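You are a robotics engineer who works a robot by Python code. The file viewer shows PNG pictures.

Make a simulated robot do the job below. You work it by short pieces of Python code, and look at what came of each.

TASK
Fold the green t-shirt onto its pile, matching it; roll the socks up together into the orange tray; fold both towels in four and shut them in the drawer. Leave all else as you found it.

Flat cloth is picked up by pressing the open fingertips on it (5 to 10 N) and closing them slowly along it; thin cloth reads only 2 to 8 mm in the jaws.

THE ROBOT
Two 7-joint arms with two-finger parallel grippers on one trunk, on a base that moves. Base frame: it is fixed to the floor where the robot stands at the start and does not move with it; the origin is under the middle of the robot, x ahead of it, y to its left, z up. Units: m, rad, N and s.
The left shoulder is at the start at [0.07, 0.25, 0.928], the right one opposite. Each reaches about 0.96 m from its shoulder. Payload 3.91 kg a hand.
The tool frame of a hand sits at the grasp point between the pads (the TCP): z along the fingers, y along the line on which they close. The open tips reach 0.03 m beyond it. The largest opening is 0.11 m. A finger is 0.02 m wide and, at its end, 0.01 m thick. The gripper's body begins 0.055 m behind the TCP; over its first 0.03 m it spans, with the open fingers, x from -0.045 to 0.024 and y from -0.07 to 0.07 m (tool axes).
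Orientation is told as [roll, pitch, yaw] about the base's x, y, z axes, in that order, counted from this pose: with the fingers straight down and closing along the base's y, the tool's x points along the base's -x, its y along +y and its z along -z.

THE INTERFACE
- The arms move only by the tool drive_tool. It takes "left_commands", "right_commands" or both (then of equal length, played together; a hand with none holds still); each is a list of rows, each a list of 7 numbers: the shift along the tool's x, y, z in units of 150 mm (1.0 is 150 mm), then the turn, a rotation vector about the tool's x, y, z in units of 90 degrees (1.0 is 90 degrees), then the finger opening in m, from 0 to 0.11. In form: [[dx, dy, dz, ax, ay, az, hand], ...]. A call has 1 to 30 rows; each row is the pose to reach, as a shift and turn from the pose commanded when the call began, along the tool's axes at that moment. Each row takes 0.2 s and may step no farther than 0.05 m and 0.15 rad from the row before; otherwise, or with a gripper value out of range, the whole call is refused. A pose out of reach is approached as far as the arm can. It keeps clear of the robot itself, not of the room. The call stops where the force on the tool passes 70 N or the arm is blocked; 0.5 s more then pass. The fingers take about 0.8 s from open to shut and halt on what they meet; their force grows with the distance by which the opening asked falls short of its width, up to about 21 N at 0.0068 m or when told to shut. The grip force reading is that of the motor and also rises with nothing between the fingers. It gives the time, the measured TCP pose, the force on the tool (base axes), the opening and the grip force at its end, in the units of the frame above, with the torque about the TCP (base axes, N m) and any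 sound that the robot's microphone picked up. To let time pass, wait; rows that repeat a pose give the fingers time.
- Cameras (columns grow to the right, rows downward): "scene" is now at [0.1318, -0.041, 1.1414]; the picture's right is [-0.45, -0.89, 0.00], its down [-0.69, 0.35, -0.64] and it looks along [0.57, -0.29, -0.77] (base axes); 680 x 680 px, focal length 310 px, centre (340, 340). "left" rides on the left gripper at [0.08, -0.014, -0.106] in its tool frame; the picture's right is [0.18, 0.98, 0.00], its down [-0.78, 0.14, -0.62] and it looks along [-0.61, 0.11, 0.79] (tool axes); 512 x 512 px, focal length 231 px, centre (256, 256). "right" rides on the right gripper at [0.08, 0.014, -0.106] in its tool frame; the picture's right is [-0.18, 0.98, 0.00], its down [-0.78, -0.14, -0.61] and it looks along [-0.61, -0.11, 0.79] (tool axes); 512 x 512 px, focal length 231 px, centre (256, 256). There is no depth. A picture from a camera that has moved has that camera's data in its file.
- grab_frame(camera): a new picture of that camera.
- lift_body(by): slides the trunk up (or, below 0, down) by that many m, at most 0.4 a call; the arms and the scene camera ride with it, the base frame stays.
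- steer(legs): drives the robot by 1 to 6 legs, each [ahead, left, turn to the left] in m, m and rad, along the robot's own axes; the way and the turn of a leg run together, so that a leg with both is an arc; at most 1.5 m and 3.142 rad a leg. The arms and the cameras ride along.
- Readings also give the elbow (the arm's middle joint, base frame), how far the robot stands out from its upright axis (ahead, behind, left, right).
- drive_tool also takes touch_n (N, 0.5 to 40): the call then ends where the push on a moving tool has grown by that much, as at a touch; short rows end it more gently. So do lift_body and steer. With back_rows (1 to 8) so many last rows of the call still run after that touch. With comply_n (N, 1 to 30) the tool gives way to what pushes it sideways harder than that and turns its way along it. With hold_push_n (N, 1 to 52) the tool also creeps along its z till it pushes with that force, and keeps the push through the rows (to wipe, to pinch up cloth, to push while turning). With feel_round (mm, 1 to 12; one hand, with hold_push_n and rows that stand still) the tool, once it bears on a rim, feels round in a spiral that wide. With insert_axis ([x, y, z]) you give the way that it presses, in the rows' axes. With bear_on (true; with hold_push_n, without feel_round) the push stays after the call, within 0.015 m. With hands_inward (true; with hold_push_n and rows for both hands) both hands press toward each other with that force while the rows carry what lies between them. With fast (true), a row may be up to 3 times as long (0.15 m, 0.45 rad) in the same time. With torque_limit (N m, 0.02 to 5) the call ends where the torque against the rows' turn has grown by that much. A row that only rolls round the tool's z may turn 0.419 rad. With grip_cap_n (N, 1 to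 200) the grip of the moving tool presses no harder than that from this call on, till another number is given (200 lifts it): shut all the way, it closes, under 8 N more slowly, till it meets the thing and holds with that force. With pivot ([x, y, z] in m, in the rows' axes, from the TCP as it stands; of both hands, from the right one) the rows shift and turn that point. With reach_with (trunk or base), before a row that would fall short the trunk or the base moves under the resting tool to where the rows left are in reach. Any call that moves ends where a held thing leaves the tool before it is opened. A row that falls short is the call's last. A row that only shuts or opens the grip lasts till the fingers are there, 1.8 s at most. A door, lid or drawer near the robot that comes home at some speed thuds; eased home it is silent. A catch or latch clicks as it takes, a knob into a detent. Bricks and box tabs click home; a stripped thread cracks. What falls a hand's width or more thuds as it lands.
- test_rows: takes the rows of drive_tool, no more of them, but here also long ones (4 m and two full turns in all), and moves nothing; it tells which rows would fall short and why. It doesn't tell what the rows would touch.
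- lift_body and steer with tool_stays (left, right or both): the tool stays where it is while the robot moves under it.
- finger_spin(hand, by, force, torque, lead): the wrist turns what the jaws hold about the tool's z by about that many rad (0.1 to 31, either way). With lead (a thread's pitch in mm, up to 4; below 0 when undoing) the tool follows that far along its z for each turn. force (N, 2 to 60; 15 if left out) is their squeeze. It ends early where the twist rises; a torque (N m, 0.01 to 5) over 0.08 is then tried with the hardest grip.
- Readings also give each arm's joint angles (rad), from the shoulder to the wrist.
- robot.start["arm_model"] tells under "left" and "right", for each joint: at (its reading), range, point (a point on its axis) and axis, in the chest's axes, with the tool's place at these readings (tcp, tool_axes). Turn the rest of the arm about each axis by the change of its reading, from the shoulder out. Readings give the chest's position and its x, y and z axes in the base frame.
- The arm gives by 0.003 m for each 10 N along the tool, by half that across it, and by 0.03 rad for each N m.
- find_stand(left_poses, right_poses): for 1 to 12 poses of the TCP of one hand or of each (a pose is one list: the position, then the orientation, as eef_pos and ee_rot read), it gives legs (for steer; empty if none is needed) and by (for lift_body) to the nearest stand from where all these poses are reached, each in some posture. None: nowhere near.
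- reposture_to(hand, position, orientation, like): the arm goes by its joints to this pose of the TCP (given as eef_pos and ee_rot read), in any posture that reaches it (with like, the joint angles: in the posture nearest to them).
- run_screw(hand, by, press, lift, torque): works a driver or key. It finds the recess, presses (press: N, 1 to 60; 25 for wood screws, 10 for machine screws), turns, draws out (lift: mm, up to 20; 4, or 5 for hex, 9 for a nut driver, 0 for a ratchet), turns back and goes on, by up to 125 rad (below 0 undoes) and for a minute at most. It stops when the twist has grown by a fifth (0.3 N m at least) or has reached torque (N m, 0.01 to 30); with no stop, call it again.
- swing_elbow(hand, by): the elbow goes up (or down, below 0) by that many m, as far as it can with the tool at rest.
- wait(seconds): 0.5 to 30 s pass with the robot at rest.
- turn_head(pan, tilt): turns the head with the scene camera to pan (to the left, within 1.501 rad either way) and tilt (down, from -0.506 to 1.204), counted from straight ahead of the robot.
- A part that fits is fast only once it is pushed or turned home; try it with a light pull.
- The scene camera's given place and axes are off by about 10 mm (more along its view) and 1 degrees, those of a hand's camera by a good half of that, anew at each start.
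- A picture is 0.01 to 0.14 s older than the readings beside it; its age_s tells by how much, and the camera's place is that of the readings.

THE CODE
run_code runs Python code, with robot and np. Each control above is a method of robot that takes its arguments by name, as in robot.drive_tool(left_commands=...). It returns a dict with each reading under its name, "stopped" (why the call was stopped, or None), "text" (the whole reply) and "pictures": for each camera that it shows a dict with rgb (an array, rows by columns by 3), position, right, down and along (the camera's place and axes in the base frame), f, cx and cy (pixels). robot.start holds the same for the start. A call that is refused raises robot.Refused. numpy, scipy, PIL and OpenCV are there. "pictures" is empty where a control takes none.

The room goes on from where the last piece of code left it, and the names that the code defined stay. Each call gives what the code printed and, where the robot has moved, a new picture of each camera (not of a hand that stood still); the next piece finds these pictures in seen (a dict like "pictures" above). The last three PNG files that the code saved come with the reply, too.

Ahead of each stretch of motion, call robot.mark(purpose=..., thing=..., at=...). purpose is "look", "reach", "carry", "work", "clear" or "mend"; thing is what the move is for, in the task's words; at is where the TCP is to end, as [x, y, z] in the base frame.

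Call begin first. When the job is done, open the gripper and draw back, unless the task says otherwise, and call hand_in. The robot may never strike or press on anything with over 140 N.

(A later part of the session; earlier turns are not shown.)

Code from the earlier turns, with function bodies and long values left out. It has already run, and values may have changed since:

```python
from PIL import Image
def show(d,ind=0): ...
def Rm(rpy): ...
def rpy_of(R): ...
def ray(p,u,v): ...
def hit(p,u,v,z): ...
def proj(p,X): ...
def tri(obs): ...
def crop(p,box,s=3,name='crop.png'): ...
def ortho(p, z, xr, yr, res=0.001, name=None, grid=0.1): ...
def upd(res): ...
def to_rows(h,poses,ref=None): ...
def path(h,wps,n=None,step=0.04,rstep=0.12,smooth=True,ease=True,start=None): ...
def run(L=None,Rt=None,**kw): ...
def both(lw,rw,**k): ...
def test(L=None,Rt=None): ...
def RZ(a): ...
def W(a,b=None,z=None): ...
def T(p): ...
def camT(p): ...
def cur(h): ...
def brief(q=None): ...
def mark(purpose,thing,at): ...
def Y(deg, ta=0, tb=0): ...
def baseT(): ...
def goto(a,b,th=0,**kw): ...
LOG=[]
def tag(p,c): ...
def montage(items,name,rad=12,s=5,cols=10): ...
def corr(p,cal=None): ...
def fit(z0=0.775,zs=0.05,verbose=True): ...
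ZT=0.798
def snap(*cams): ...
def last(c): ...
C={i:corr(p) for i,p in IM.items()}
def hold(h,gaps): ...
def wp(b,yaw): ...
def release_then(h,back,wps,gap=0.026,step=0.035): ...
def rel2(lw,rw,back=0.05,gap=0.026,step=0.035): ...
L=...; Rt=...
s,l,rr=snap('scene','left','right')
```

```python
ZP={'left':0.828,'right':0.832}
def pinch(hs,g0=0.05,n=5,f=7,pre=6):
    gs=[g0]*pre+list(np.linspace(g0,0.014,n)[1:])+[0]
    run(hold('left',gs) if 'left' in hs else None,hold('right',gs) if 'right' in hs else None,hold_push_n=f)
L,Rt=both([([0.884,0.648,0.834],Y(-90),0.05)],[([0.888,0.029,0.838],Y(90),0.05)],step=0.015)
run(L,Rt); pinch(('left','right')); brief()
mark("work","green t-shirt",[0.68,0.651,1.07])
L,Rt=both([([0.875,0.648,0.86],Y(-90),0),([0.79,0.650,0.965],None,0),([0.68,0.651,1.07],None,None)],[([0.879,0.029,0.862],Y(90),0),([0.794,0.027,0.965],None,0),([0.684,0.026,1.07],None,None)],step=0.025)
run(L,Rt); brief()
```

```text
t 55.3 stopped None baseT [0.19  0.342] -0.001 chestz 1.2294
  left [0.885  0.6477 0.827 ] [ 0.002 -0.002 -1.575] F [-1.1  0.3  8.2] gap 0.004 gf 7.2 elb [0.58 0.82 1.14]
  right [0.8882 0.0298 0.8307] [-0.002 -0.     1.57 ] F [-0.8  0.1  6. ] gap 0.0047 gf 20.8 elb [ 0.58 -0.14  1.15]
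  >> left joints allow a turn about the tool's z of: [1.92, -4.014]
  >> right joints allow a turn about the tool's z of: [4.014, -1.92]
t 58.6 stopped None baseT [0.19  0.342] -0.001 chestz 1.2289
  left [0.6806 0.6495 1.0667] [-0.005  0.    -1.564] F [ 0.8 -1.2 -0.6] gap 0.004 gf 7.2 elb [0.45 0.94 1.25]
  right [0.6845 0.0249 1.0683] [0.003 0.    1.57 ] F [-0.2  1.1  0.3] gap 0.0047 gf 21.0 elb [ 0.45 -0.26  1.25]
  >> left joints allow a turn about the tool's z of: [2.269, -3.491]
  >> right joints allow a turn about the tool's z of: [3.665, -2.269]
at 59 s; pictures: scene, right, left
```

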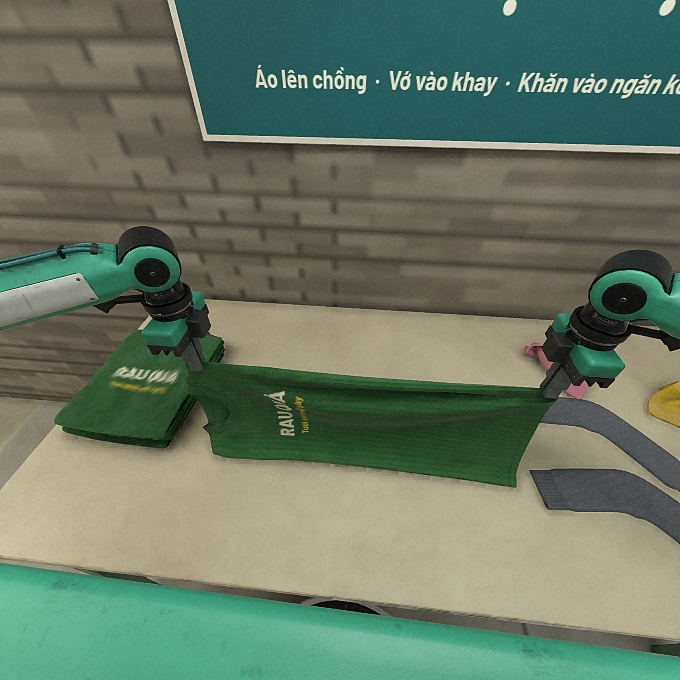

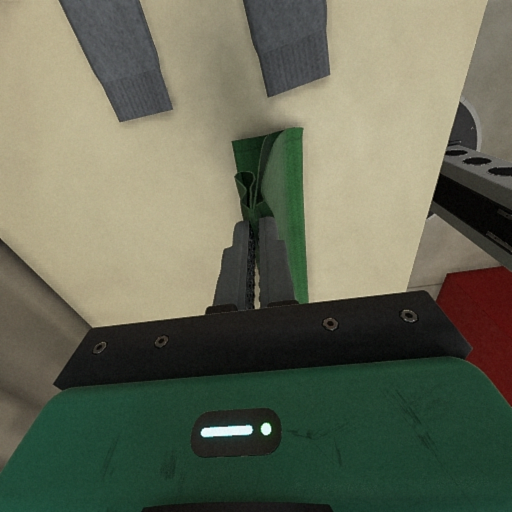

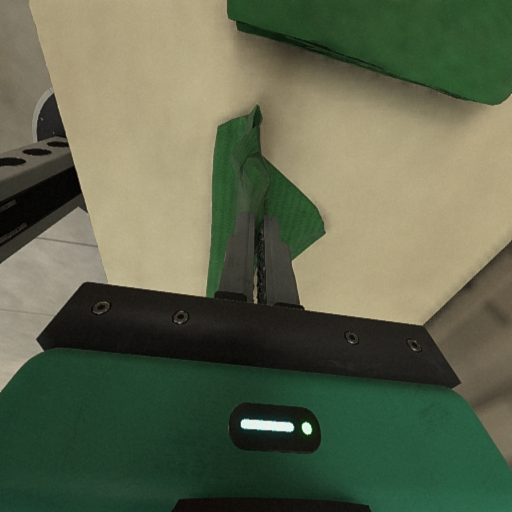

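```python
s=last('scene');l=last('left');rr=last('right')
crop(l,(180,90,340,310),5,'a.png');crop(rr,(190,100,350,320),5,'b.png');crop(s,(170,330,570,510),3,'c.png')
print(hit(l,326,233,ZT+.004),hit(l,218,125,ZT+.004),hit(rr,232,141,ZT+.004),hit(rr,302,127,ZT+.004))
```

```text
[0.8395774 0.5208862 0.802    ] [0.62232048 0.66161175 0.802     ] [0.71868818 0.00789038 0.802     ] [0.61713827 0.00821719 0.802     ]
at 59 s; pictures: a.png, b.png, c.png
```

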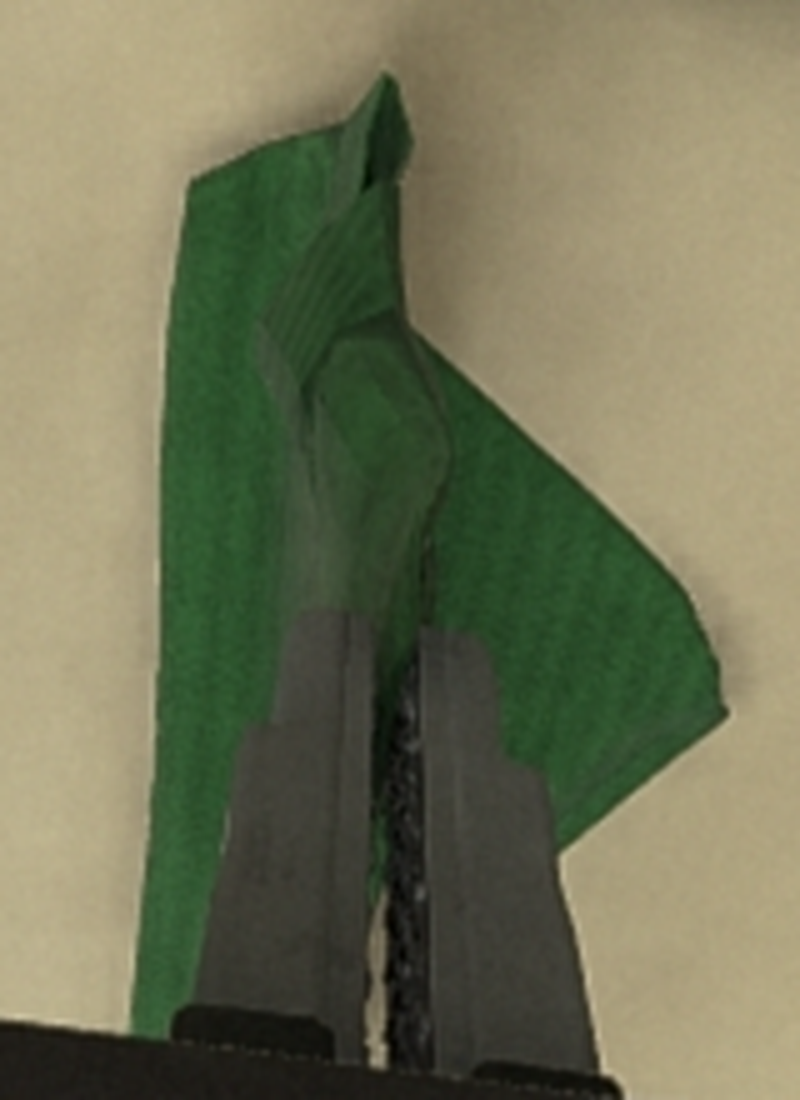

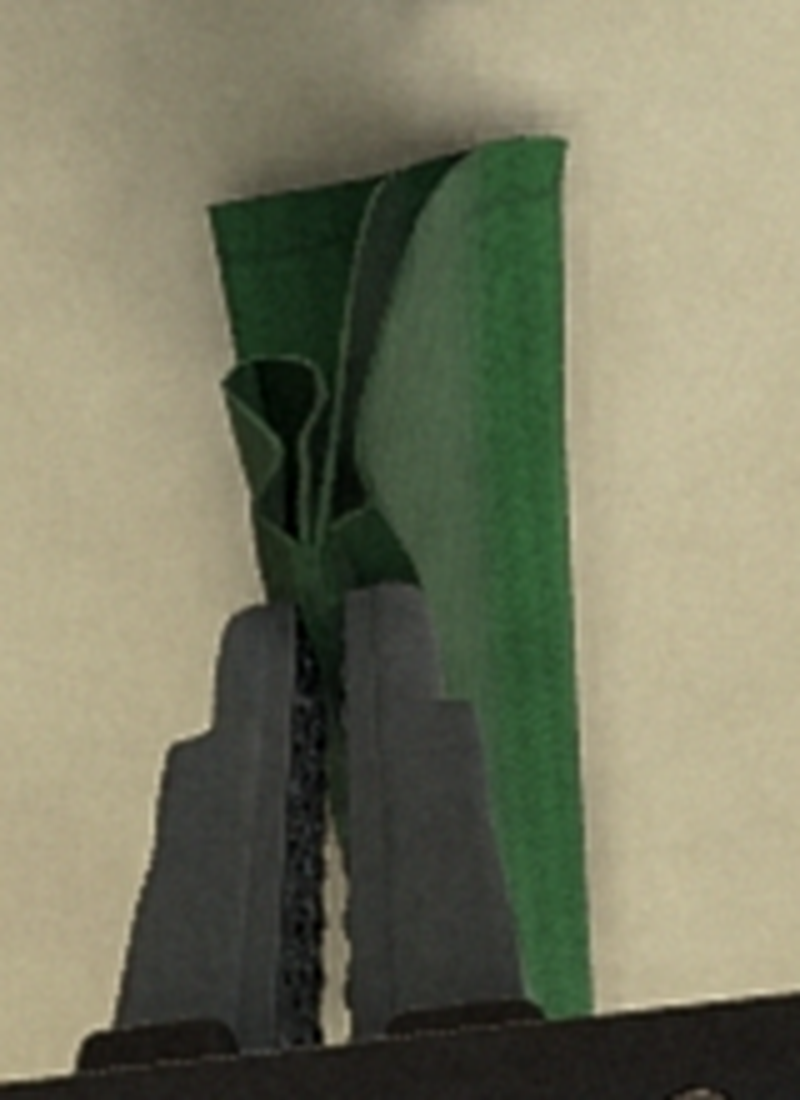

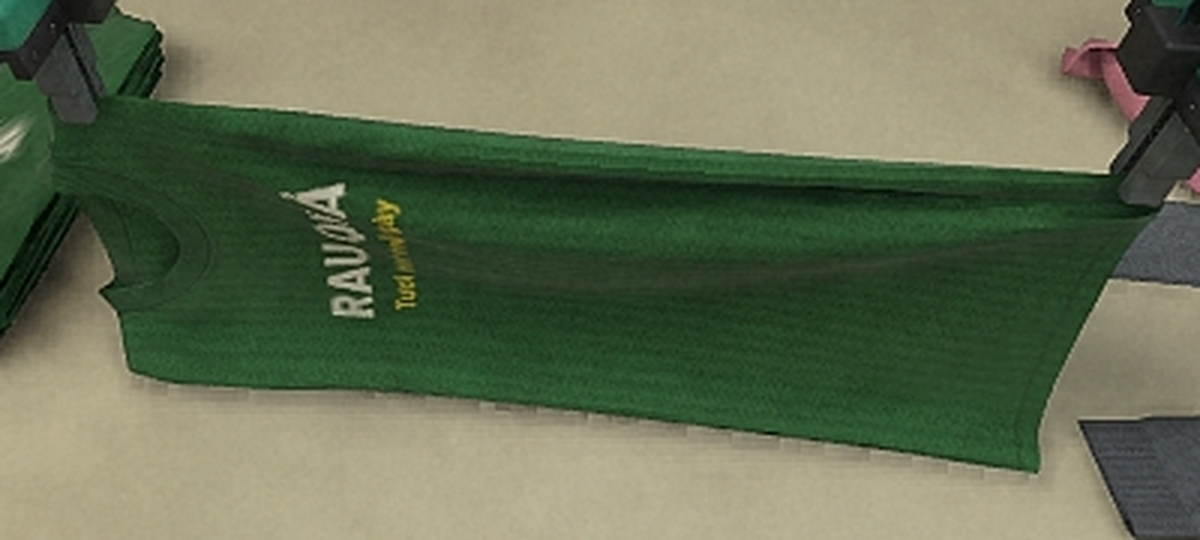

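```python
mark("work","green t-shirt",[0.883,0.650,0.84])
def wp(b,yaw,da): return [([0.668+da,b,1.055],Y(yaw),0),([0.68+da,b,1.03],Y(yaw),0),([0.72+da,b,0.995],Y(yaw,-3),0),([0.81+da,b,0.905],Y(yaw,-14),0),([0.865+da,b,0.855],Y(yaw,-23),0),([0.883+da,b,0.841],Y(yaw,-25),0)]
L,Rt=both(wp(0.650,-90,0),wp(0.026,90,0.004),step=0.02)
print(len(L));q=test(L,Rt)
if 'every row' in q['text']:
    run(L,Rt); brief()
    s,l,rr=snap('scene','left','right')
    ortho(s,ZT+0.008,(0.5,1.1),(-0.15,0.85),0.0008,'a.png',grid=0.05)
```

```text
18
every row is in reach
t 63.4 stopped None baseT [0.19  0.342] -0.001 chestz 1.2283
  left [0.8836 0.6502 0.8422] [-0.434  0.006 -1.575] F [ 0.6 -0.2 -0.1] gap 0.004 gf 6.9 elb [0.62 0.74 1.13]
  right [0.8877 0.0262 0.8404] [ 0.435 -0.005  1.57 ] F [0.2 1.  0.1] gap 0.0043 gf 21.3 elb [ 0.62 -0.05  1.14]
  >> left joints allow a turn about the tool's z of: [1.571, -4.363]
  >> right joints allow a turn about the tool's z of: [4.363, -1.571]
at 64 s; pictures: scene, right, left, a.png
```

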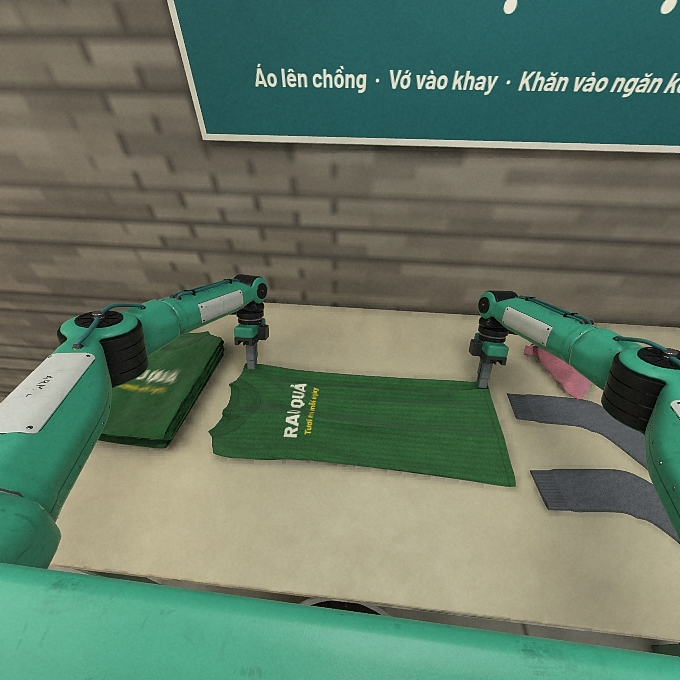

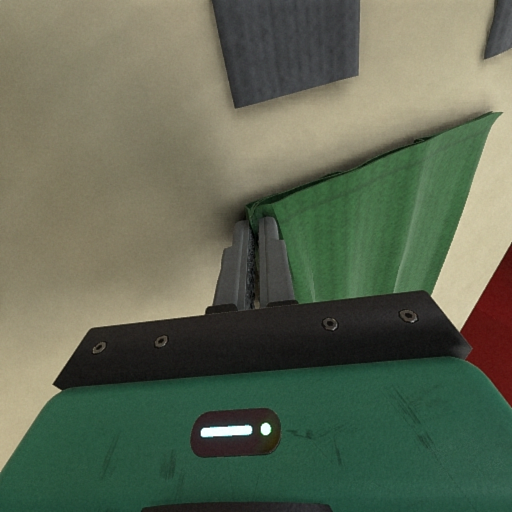

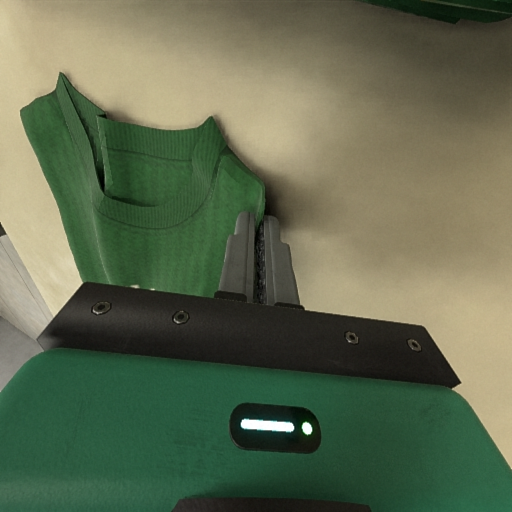

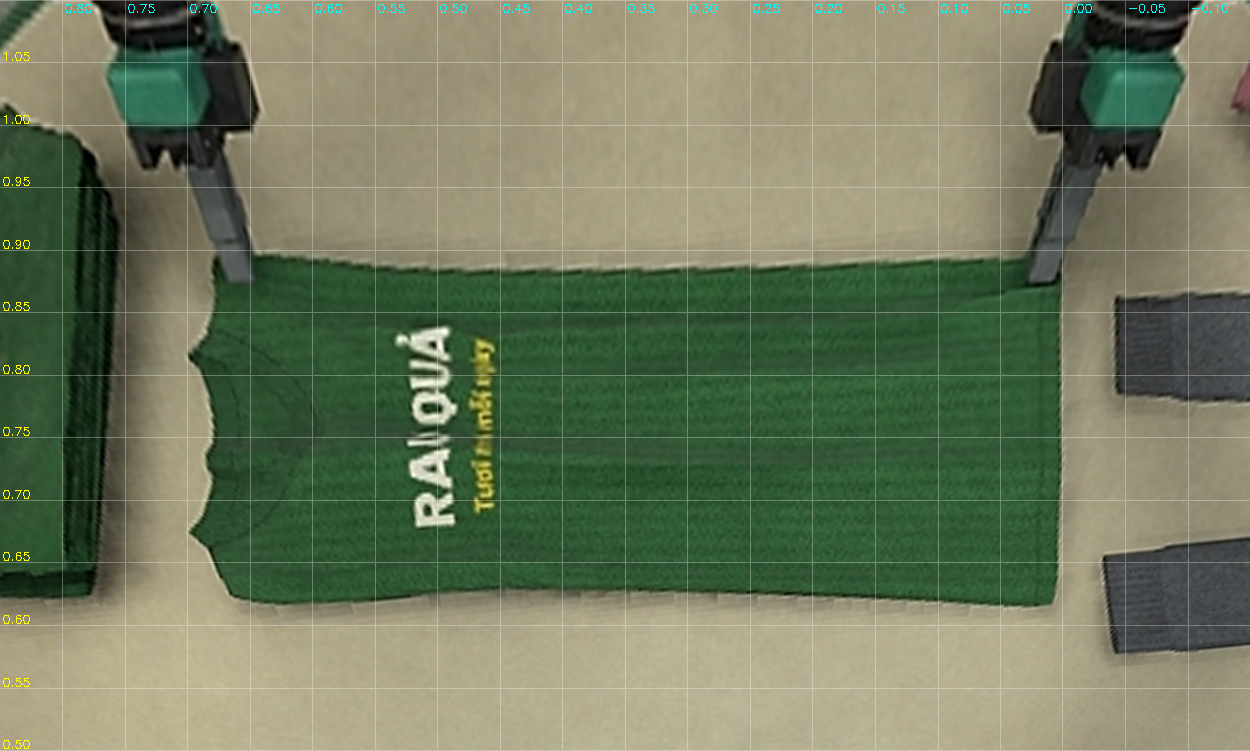

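```python
print('leg',hit(C['S2'],160,546,0),hit(C['L2'],337,146,0),tri([(C['S2'],160,546),(C['L2'],337,146)]))
print('legR',hit(C['S2'],610,600,0),hit(C['S1'],597,596,0),hit(C['S0'],405,390,0))
for p in LOG[-8:]: print(p['cam'],p['position'].round(2))
rr=last('right')
print('red',[hit(rr,*uv,0).round(2) for uv in[(511,262),(468,340),(511,400)]])
print('red',[hit(C['R3'],*uv,0).round(2) for uv in[(499,291),(511,289),(470,345),(511,400)]])
print('base',[hit(C['L2'],*uv,0.15).round(3) for uv in[(130,68),(20,10),(212,5)]],[hit(C['R2'],*uv,0.15).round(3) for uv in[(380,76),(298,10),(505,10)]])
crop(C['S2'],(0,430,340,620),3,'a.png')
```

```text
leg [ 4.30089770e-01  1.03004190e+00 -2.22044605e-16] [0.43095535 1.03218385 0.        ] (array([ 0.43288997,  1.03724221, -0.01409464]), [array([ 0. , -0.1]), array([ 0. , -0.1])])
legR [ 0.43984238 -0.70372886  0.        ] [ 0.43954456 -0.7013187   0.        ] [ 0.44656669 -0.70357479  0.        ]
left [0.64 0.73 0.93]
right [ 0.64 -0.06  0.94]
scene [0.33 0.35 1.47]
left [0.87 0.73 0.97]
right [ 0.88 -0.06  0.97]
scene [0.33 0.35 1.47]
left [0.92 0.73 0.95]
right [ 0.92 -0.06  0.94]
red [array([-2.93,  2.56,  0.  ]), array([-3.28,  4.78,  0.  ]), array([ 500.21, -657.14,    0.  ])]
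red [array([-0.63,  1.24,  0.  ]), array([-0.7 ,  1.24,  0.  ]), array([-0.68,  1.87,  0.  ]), array([-1.51,  3.08,  0.  ])]
base [array([0.315, 0.272, 0.15 ]), array([ 0.242, -0.005,  0.15 ]), array([0.137, 0.508, 0.15 ])] [array([0.321, 0.246, 0.15 ]), array([0.134, 0.009, 0.15 ]), array([0.236, 0.556, 0.15 ])]
at 64 s; pictures: a.png
```

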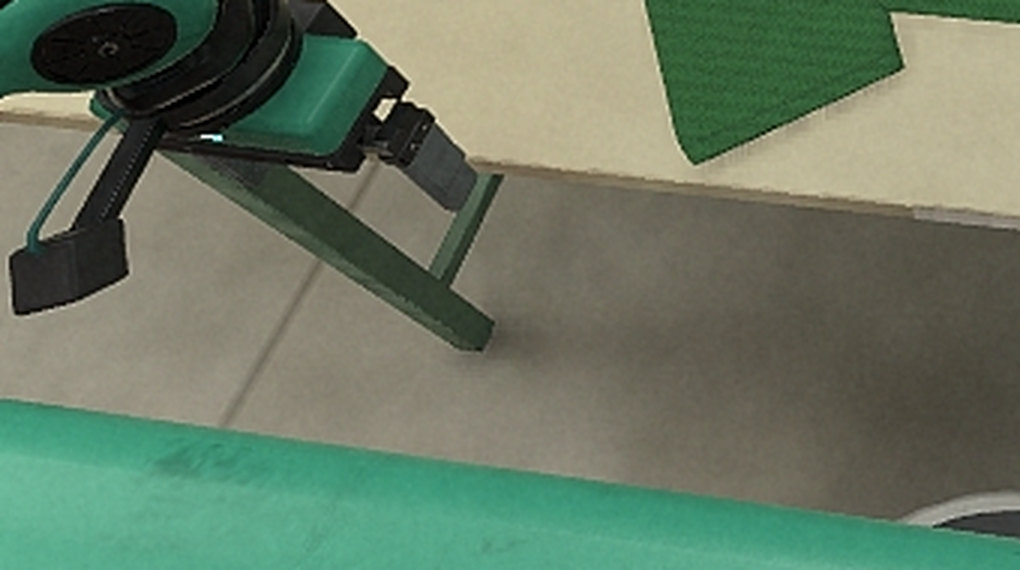

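```python
L,Rt=both([([0.897,0.650,0.839],Y(-90,-22),0)],[([0.896,0.027,0.839],Y(90,-22),0)],step=0.008,ease=False)
q=test(L,Rt)
run(L,Rt); brief()
mark("reach","green t-shirt",[0.65,0.34,0.83])
L,Rt=rel2([([0.87,0.62,0.92],Y(-80,-10),0.04),([0.67,0.39,0.92],Y(-10),0.05),([0.652,0.342,0.885],Y(0),None)],
          [([0.89,0.06,0.92],Y(100,-10),0.04),([0.87,0.30,0.92],Y(170),0.05),([0.866,0.342,0.885],Y(180),None)],back=0.045)
print(len(L));q=test(L,Rt)
if 'every row' in q['text']:
    run(L,Rt);brief()
    s,l,rr=snap('scene','left','right')
    ortho(s,ZT+0.008,(0.5,1.1),(-0.15,0.85),0.0008,'a.png',grid=0.05)
```

```text
every row is in reach
t 65.0 stopped None baseT [0.19  0.342] -0.001 chestz 1.2283
  left [0.8963 0.6497 0.839 ] [-0.387 -0.004 -1.575] F [ 0.6 -0.4  0. ] gap 0.004 gf 7.2 elb [0.62 0.74 1.13]
  right [0.8959 0.0277 0.8386] [0.388 0.004 1.57 ] F [0.4 0.5 0.5] gap 0.0043 gf 21.3 elb [ 0.62 -0.05  1.14]
  >> left joints allow a turn about the tool's z of: [1.571, -4.363]
  >> right joints allow a turn about the tool's z of: [4.363, -1.571]
20
every row is in reach
t 70.5 stopped None baseT [0.19  0.342] -0.001 chestz 1.2293
  left [0.6538 0.3412 0.883 ] [ 0.007 -0.003  0.006] F [ 0.6 -0.  -0.2] gap 0.0493 gf 0.1 elb [0.64 0.7  1.14]
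  right [0.8655 0.3423 0.8854] [ 2.000e-03 -3.000e-03  3.141e+00] F [-0.6  0.2  0.6] gap 0.0497 gf 0.1 elb [0.65 0.05 1.17]
  >> left joints allow a turn about the tool's z of: [4.538, -1.745]
  >> right joints allow a turn about the tool's z of: [5.061, -0.698]
at 71 s; pictures: scene, right, left, a.png
```

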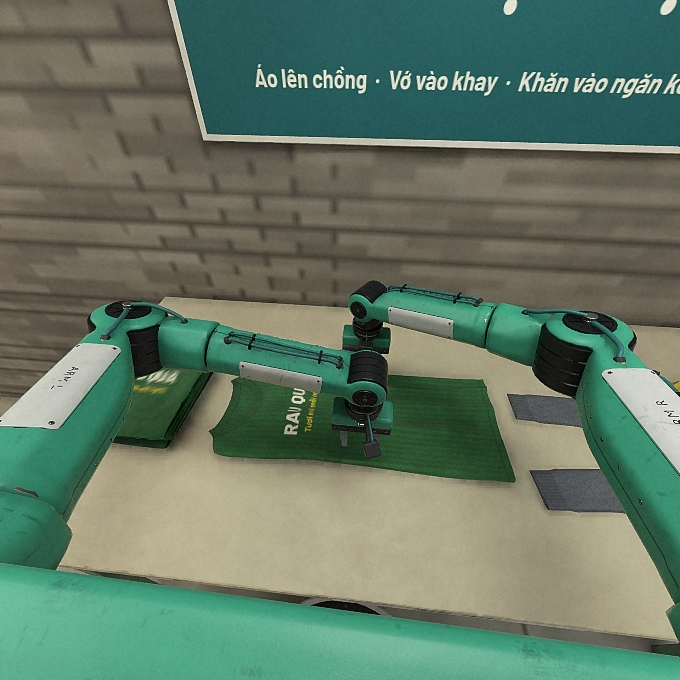

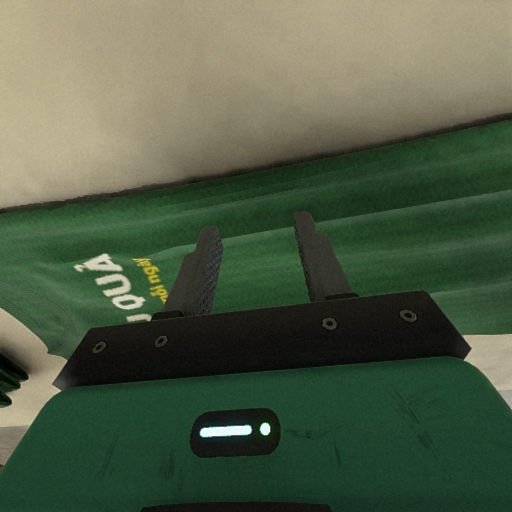

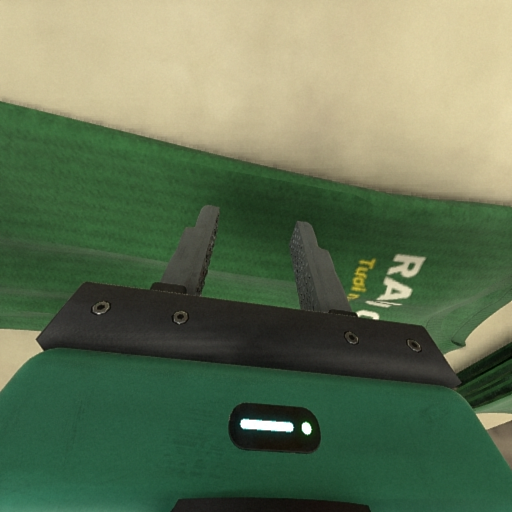

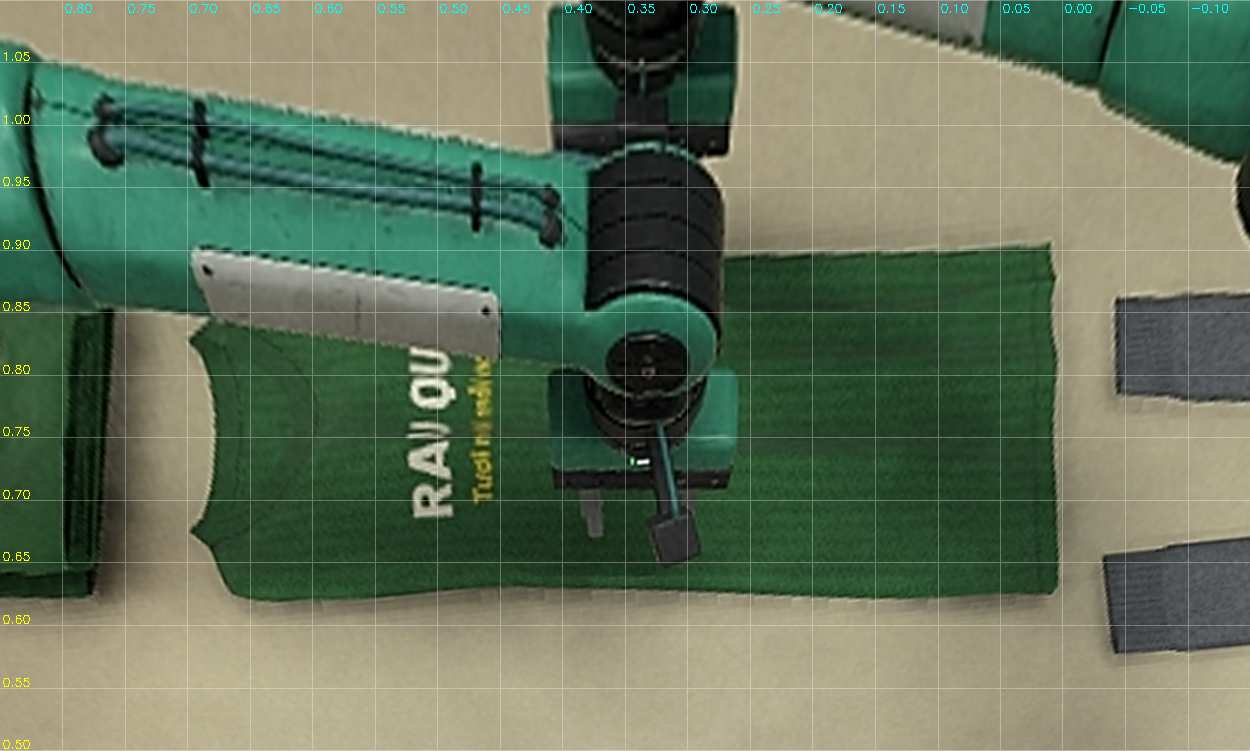

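```python
print(hit(l,270,166,ZT+0.008),hit(rr,240,171,ZT+0.008))
L,Rt=both([([0.654,0.341,0.841],Y(0),0.06)],[([0.868,0.341,0.844],Y(180),0.06)],step=0.015)
run(L,Rt); pinch(('left','right'),g0=0.06,n=6,f=8,pre=7); brief()
mark("work","green t-shirt",[0.655,0.341,1.22])
L,Rt=both([([0.654,0.341,0.93],Y(0),0)],[([0.868,0.341,0.933],Y(180),0)],step=0.02)
run(L,Rt); brief()
```

```text
[0.6278416  0.34915607 0.806     ] [0.89214138 0.35192987 0.806     ]
t 79.5 stopped None baseT [0.19  0.342] -0.001 chestz 1.2292
  left [0.6537 0.3405 0.8301] [-0.01  -0.002 -0.003] F [ 1.  -0.6  6.7] gap 0.0068 gf 8.2 elb [0.63 0.7  1.11]
  right [0.8675 0.3413 0.8337] [-0.007  0.007 -3.137] F [-1.  -0.3  9.6] gap 0.0079 gf 20.3 elb [0.65 0.06 1.13]
  >> left joints allow a turn about the tool's z of: [4.538, -1.92]
  >> right joints allow a turn about the tool's z of: [5.236, -0.698]
t 81.1 stopped None baseT [0.19  0.342] -0.001 chestz 1.2291
  left [0.6543 0.3406 0.9265] [0.009 0.002 0.001] F [ 0.4  0.2 -0.4] gap 0.0065 gf 7.2 elb [0.64 0.71 1.16]
  right [0.8685 0.341  0.9293] [0.005 0.    3.136] F [-0.1  0.1 -0.3] gap 0.0076 gf 19.3 elb [0.65 0.04 1.19]
  >> left joints allow a turn about the tool's z of: [4.538, -1.396]
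  >> right joints allow a turn about the tool's z of: [5.061, -0.873]
at 81 s; pictures: scene, right, left
```

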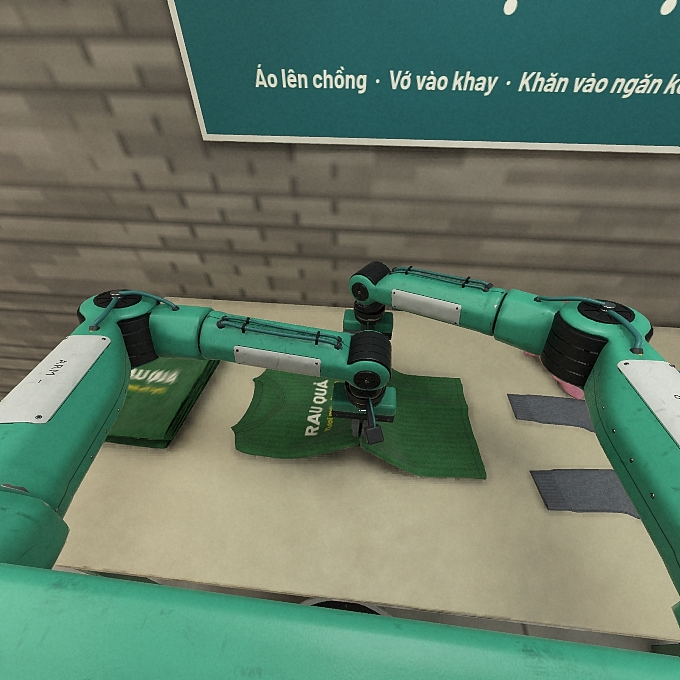

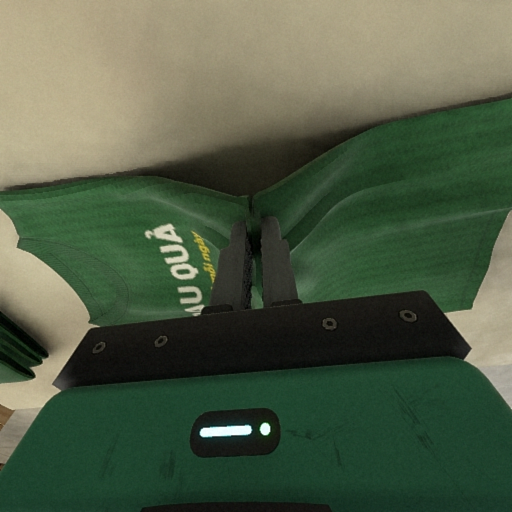

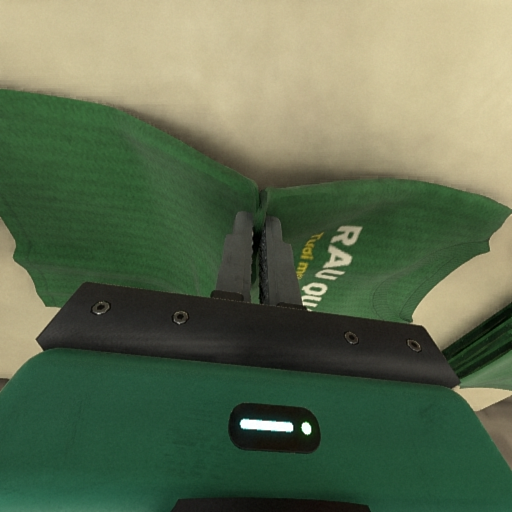

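```python
mark("work","green t-shirt",[0.76,0.50,1.24])
c0=np.array([0.761,0.341]);hw=0.1075
def pair(c,z,ang,ta=0,hw=hw):
    d=np.array([np.cos(np.radians(ang)),np.sin(np.radians(ang))])*hw
    return ([*(np.array(c)-d),z],Y(ang,ta),0),([*(np.array(c)+d),z],Y(180+ang,ta),0)
ws=[pair(c0,1.18,0)]+[pair(c0+np.array([0,0.05])*k/6,1.18+0.06*min(1,k/3),-15*k) for k in range(1,7)]
L,Rt=both([w[0] for w in ws],[w[1] for w in ws],step=0.025,rstep=0.1)
print(len(L));q=test(L,Rt)
if 'every row' in q['text']:
    run(L,Rt);brief()
```

```text
27
every row is in reach
t 87.8 stopped None baseT [0.19  0.342] -0.001 chestz 1.2276
  left [0.7607 0.4997 1.2394] [-0.    -0.007 -1.569] F [ 1.  -0.2 -0.9] gap 0.0061 gf 6.7 elb [0.58 0.81 1.34]
  right [0.7619 0.2833 1.2404] [ 0.002 -0.004  1.577] F [-0.2 -0.1  0. ] gap 0.0076 gf 18.9 elb [ 0.61 -0.05  1.37]
  >> left joints allow a turn about the tool's z of: [2.443, -3.84]
  >> right joints allow a turn about the tool's z of: [3.84, -2.618]
at 88 s; pictures: scene, right, left
```

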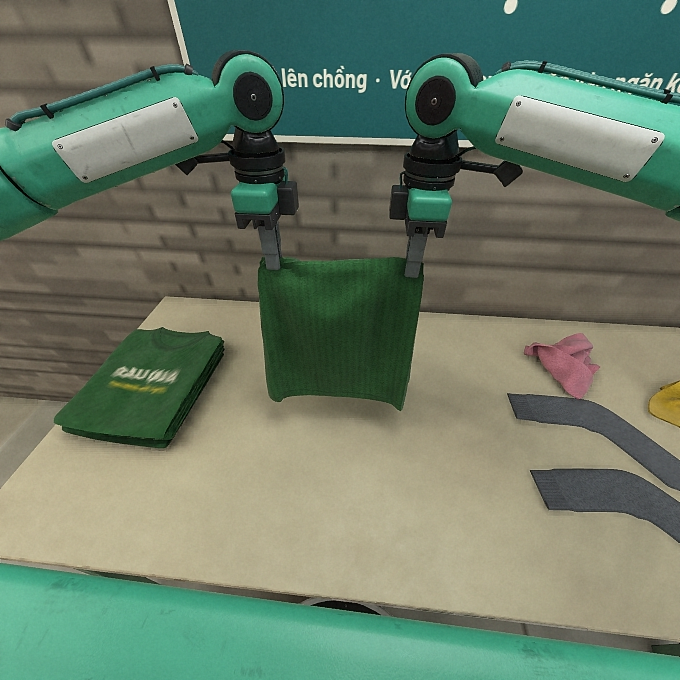

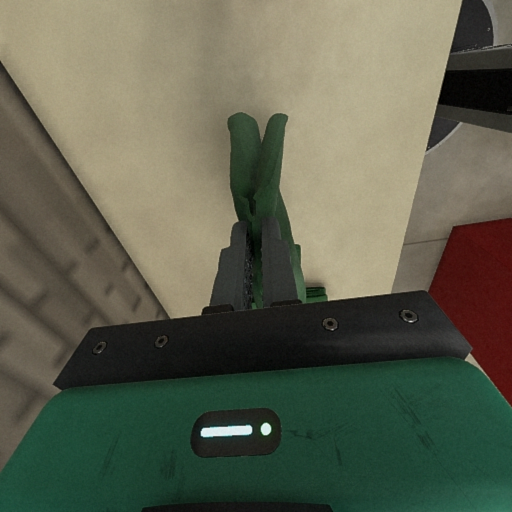

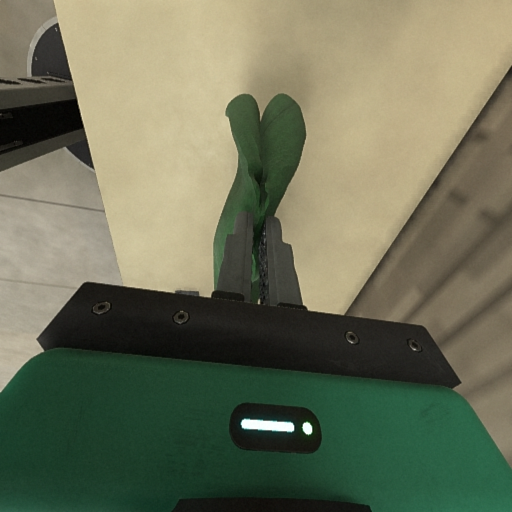

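```python
s=last('scene');l=last('left');rr=last('right')
for uv in[(277,401),(402,410),(335,398)]:
    o,d=ray(s,*uv);print((o+d*(0.74-o[0])/d[0]).round(3))
print(tri([(s,277,401),(l,226,113)]),tri([(s,402,410),(rr,287,116)]))
zb=min((lambda o,d:(o+d*(0.76-o[0])/d[0])[2])(*ray(s,*uv)) for uv in[(277,401),(402,410)]);print(zb)
crop(s,(230,230,450,430),5,'a.png')
```

```text
[0.74  0.542 0.859]
[0.74  0.248 0.866]
[0.74  0.403 0.891]
(array([0.70551828, 0.52158973, 0.91305088]), [array([ 1.8, -0.7]), array([-1. , -2.8])]) (array([0.70840747, 0.25723242, 0.91329147]), [array([-0.4, -0.2]), array([ 0.2, -0.7])])
0.8290665781680759
at 88 s; pictures: a.png
```

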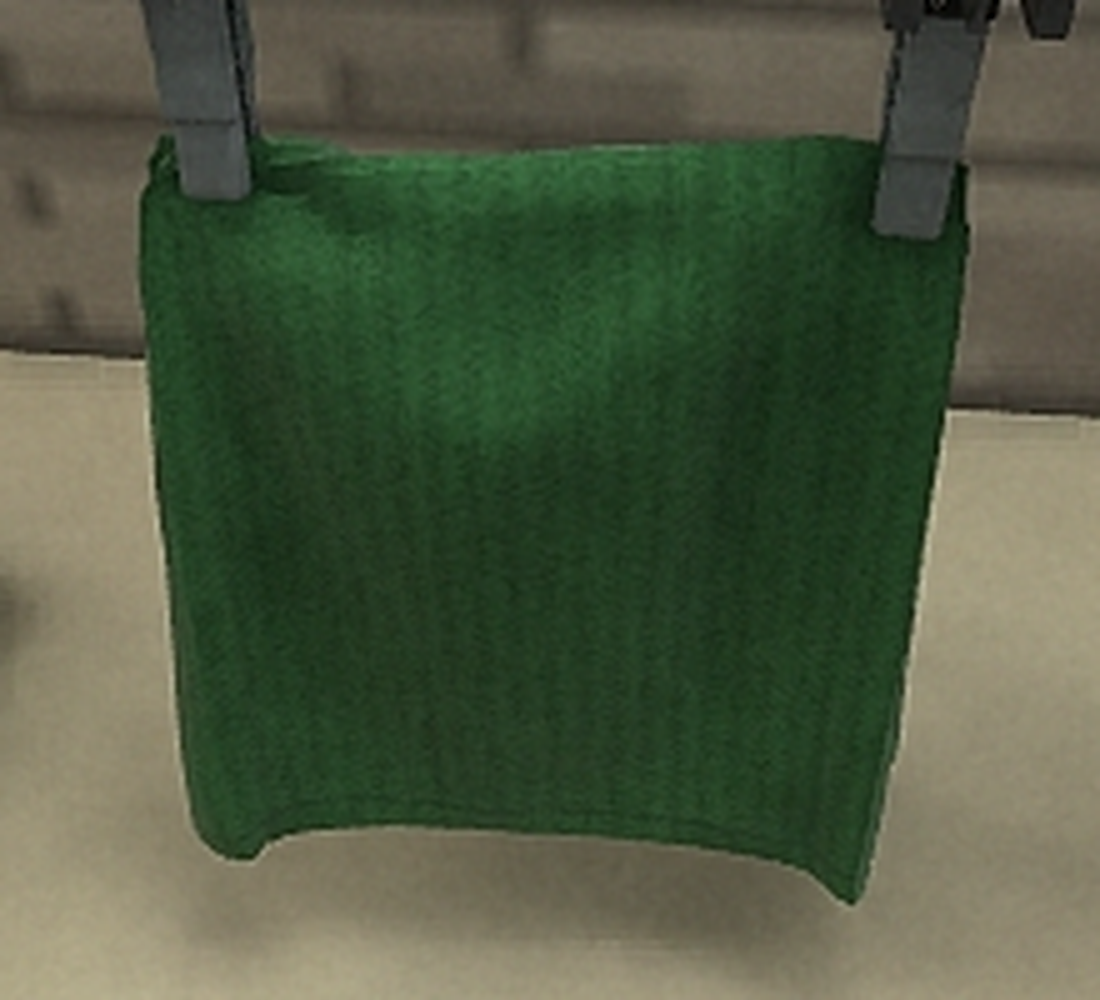

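```python
mark("carry","green t-shirt",[0.63,1.0,0.895])
goto(0.185,0.72,0.12);brief()
ws=[pair((0.995,0.892),1.225,-92,25)]
L,Rt=both([w[0] for w in ws],[w[1] for w in ws],step=0.03,rstep=0.1)
print(len(L));q=test(L,Rt)
if 'every row' in q['text']:
    run(L,Rt);brief()
```

```text
t 91.4 stopped None baseT [0.183 0.731] 0.116 chestz 1.2277
  left [0.7337 0.9513 1.2397] [ 0.    -0.007 -1.451] F [ 0.8 -0.3 -0.6] gap 0.0061 gf 7.0 elb [0.51 1.24 1.34]
  right [0.7611 0.7365 1.2405] [ 0.004 -0.     1.689] F [ 0.1 -0.  -0.3] gap 0.0076 gf 19.1 elb [0.65 0.39 1.37]
10
every row is in reach
t 94.3 stopped None baseT [0.183 0.731] 0.116 chestz 1.2286
  left [0.9994 0.9991 1.2247] [ 0.435  0.018 -1.603] F [ 0.9 -0.2 -1. ] gap 0.0061 gf 6.5 elb [0.58 1.14 1.32]
  right [0.9916 0.7846 1.2255] [-0.434 -0.016  1.537] F [-0.2 -0.2  0.3] gap 0.0072 gf 18.2 elb [0.66 0.5  1.35]
  >> left joints allow a turn about the tool's z of: [1.745, -4.189]
  >> right joints allow a turn about the tool's z of: [3.665, -2.269]
at 94 s; pictures: scene, right, left
```

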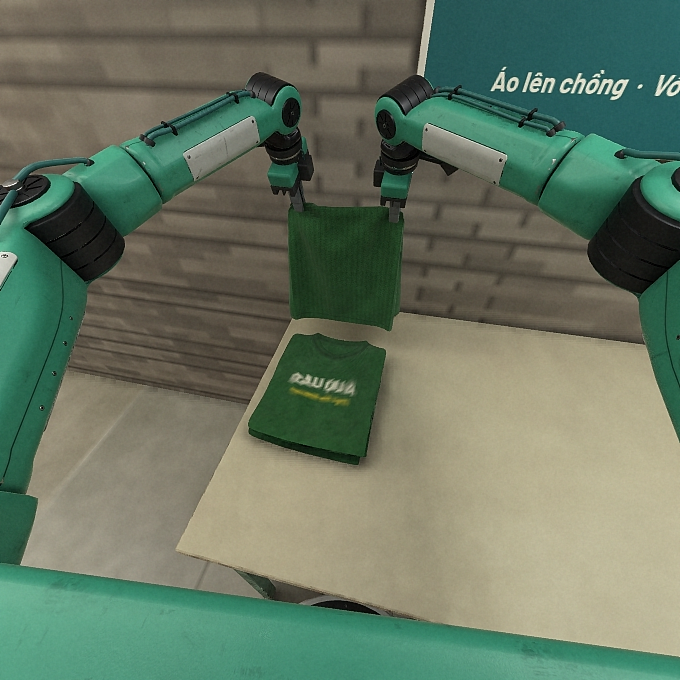

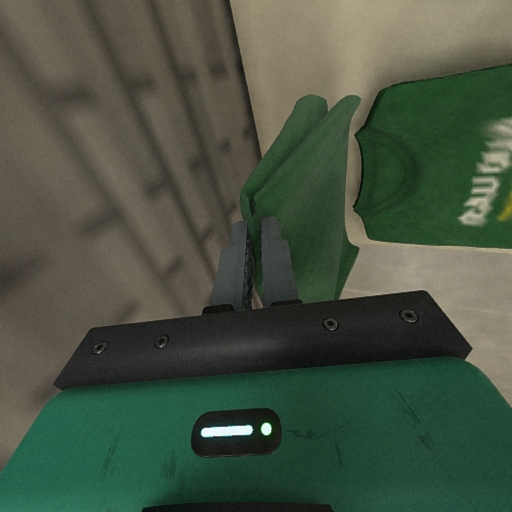

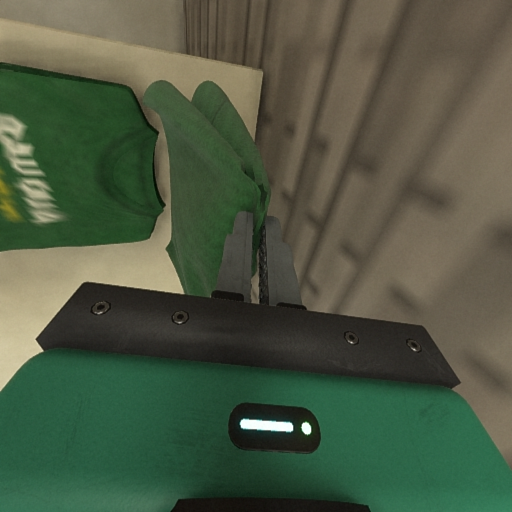

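```python
s=last('scene');l=last('left');rr=last('right')
print('collar tips',tri([(l,158,132),(rr,354,208),(s,318,333)]),tri([(l,165,206),(rr,356,131),(s,366,341)]))
print('far corners',tri([(l,130,88),(rr,367,238),(s,292,335)]),tri([(l,150,238),(rr,379,91),(s,385,349)]))
print('hem',tri([(l,143,98),(s,293,319),(rr,359,247)]),tri([(rr,361,97),(s,391,331),(l,166,246)]))
a=ortho(s,0.855,(0.55,1.05),(0.7,1.1),0.001,grid=0.05);b=ortho(l,0.855,(0.55,1.05),(0.7,1.1),0.001,grid=0.05);c=ortho(rr,0.855,(0.55,1.05),(0.7,1.1),0.001,grid=0.05)
Image.fromarray(np.hstack([a,b,c])).save('a.png')
crop(s,(230,290,420,480),5,'b.png')
```

```text
collar tips (array([0.9889613 , 0.96930204, 0.82971929]), [array([-1.7,  1.5]), array([-2.7,  1.2]), array([-0.3,  0.8])]) (array([0.99064169, 0.81927872, 0.82420751]), [array([-0.5,  1.7]), array([-2.7,  2.8]), array([-0. ,  1.3])])
far corners (array([0.95432345, 1.03556694, 0.8423673 ]), [array([-2.2, -2. ]), array([-0.9,  0.5]), array([1.1, 0. ])]) (array([0.95263656, 0.75911025, 0.84653679]), [array([ 0.4, -0.2]), array([0.7, 0.4]), array([ 0.3, -0. ])])
hem (array([0.9675501 , 1.02974924, 0.89144861]), [array([-2.5, -1.5]), array([1.8, 1. ]), array([-1.9,  2.2])]) (array([0.97866476, 0.75589358, 0.88847824]), [array([-3.2,  0.2]), array([-1.9,  1.3]), array([-0.3,  2.4])])
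at 94 s; pictures: a.png, b.png
```

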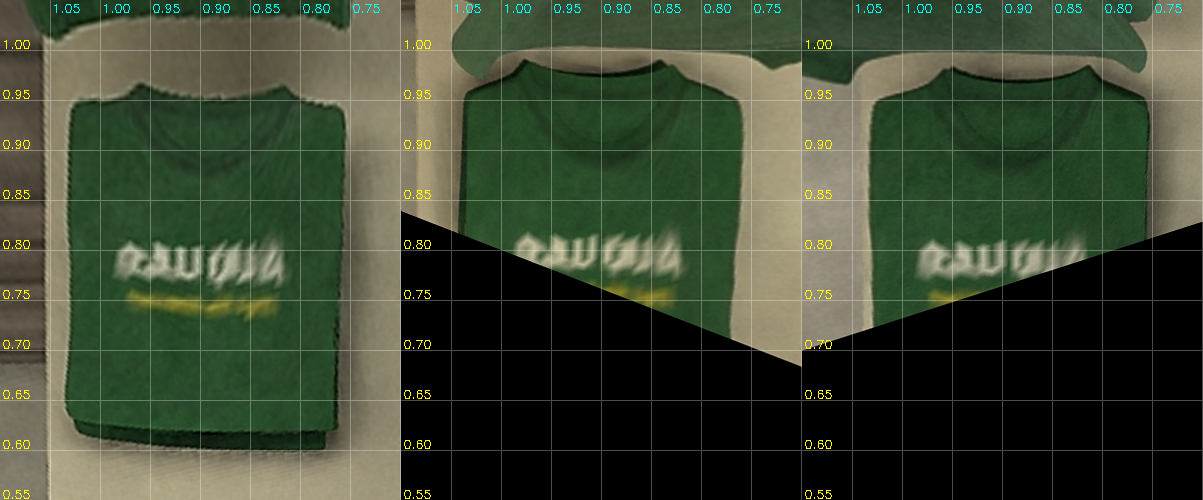

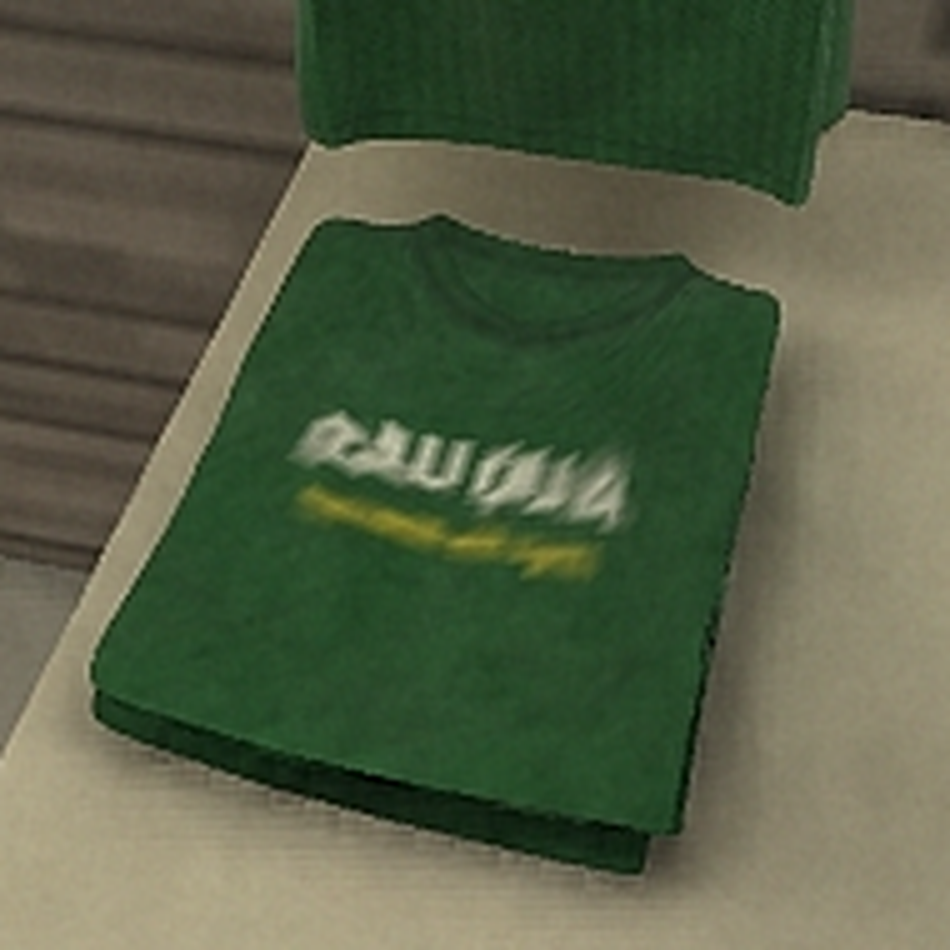

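```python
ws=[pair((0.995,0.896),1.19,-91,25),pair((0.94,0.897),1.168,-91,25),pair((0.83,0.898),1.075,-91,30)]
L,Rt=both([w[0] for w in ws],[w[1] for w in ws],step=0.018,rstep=0.1)
print(len(L));q=test(L,Rt)
if 'every row' in q['text']:
    run(L,Rt);brief()
```

```text
15
every row is in reach
t 100.3 stopped None baseT [0.183 0.731] 0.116 chestz 1.2274
  left [0.8318 1.0055 1.0746] [ 0.524  0.003 -1.585] F [ 1.  -0.7 -1. ] gap 0.005 gf 21.2 elb [0.49 1.28 1.25]
  right [0.8286 0.7901 1.0736] [-0.524 -0.007  1.556] F [-0.5  0.1  0.4] gap 0.0072 gf 18.6 elb [0.67 0.43 1.32]
  >> left joints allow a turn about the tool's z of: [2.443, -4.887]
  >> right joints allow a turn about the tool's z of: [3.665, -2.967]
at 100 s; pictures: scene, right, left
```

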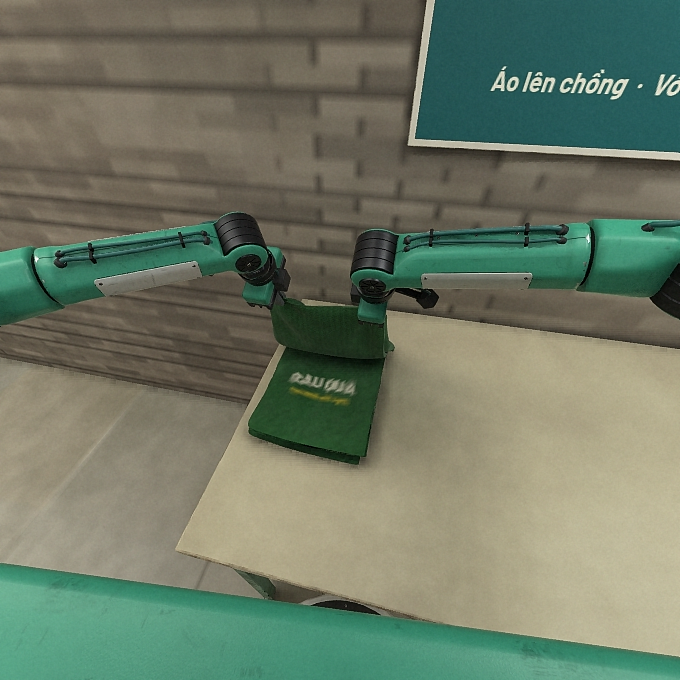

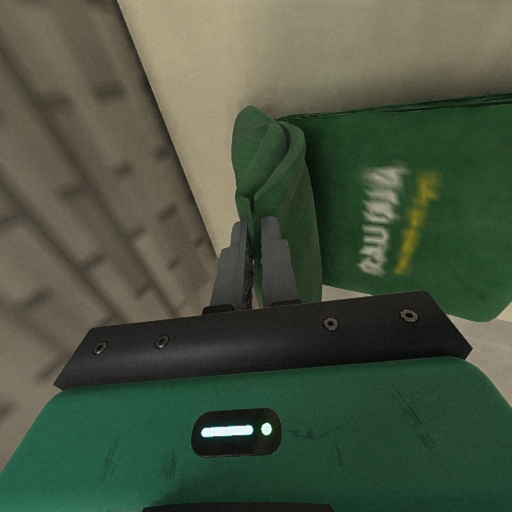

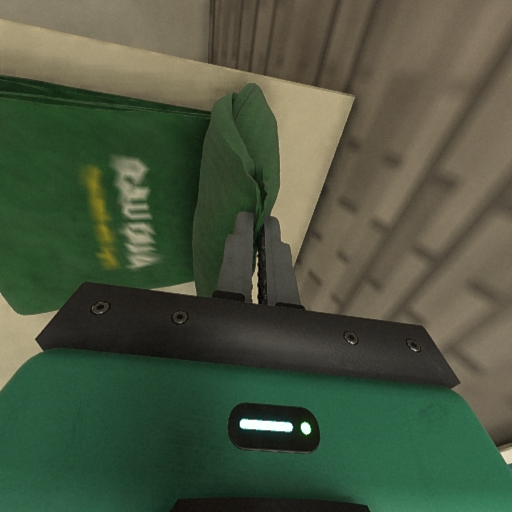

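```python
ws=[pair((0.70,0.899),0.955,-91,42),pair((0.655,0.899),0.915,-91,48),pair((0.632,0.899),0.899,-91,50)]
L,Rt=both([w[0] for w in ws],[w[1] for w in ws],step=0.018,rstep=0.1)
print(len(L));q=test(L,Rt)
if 'every row' in q['text']:
    run(L,Rt);brief()
    s,l,rr=snap('scene','left','right')
    ortho(s,0.872,(0.55,1.05),(0.7,1.1),0.0007,'a.png',grid=0.05)
```

```text
16
every row is in reach
t 104.6 stopped None baseT [0.183 0.731] 0.116 chestz 1.2285
  left [0.6333 1.0073 0.8996] [ 0.874  0.011 -1.582] F [ 1.7  0.1 -0.7] gap 0.005 gf 21.3 elb [0.38 1.34 1.14]
  right [0.6297 0.7915 0.8984] [-0.876 -0.012  1.564] F [-0.  -0.2  1. ] gap 0.0072 gf 18.3 elb [0.68 0.53 1.2 ]
  >> left joints allow a turn about the tool's z of: [3.491, -4.712]
  >> right joints allow a turn about the tool's z of: [3.84, -1.92]
at 105 s; pictures: scene, right, left, a.png
```

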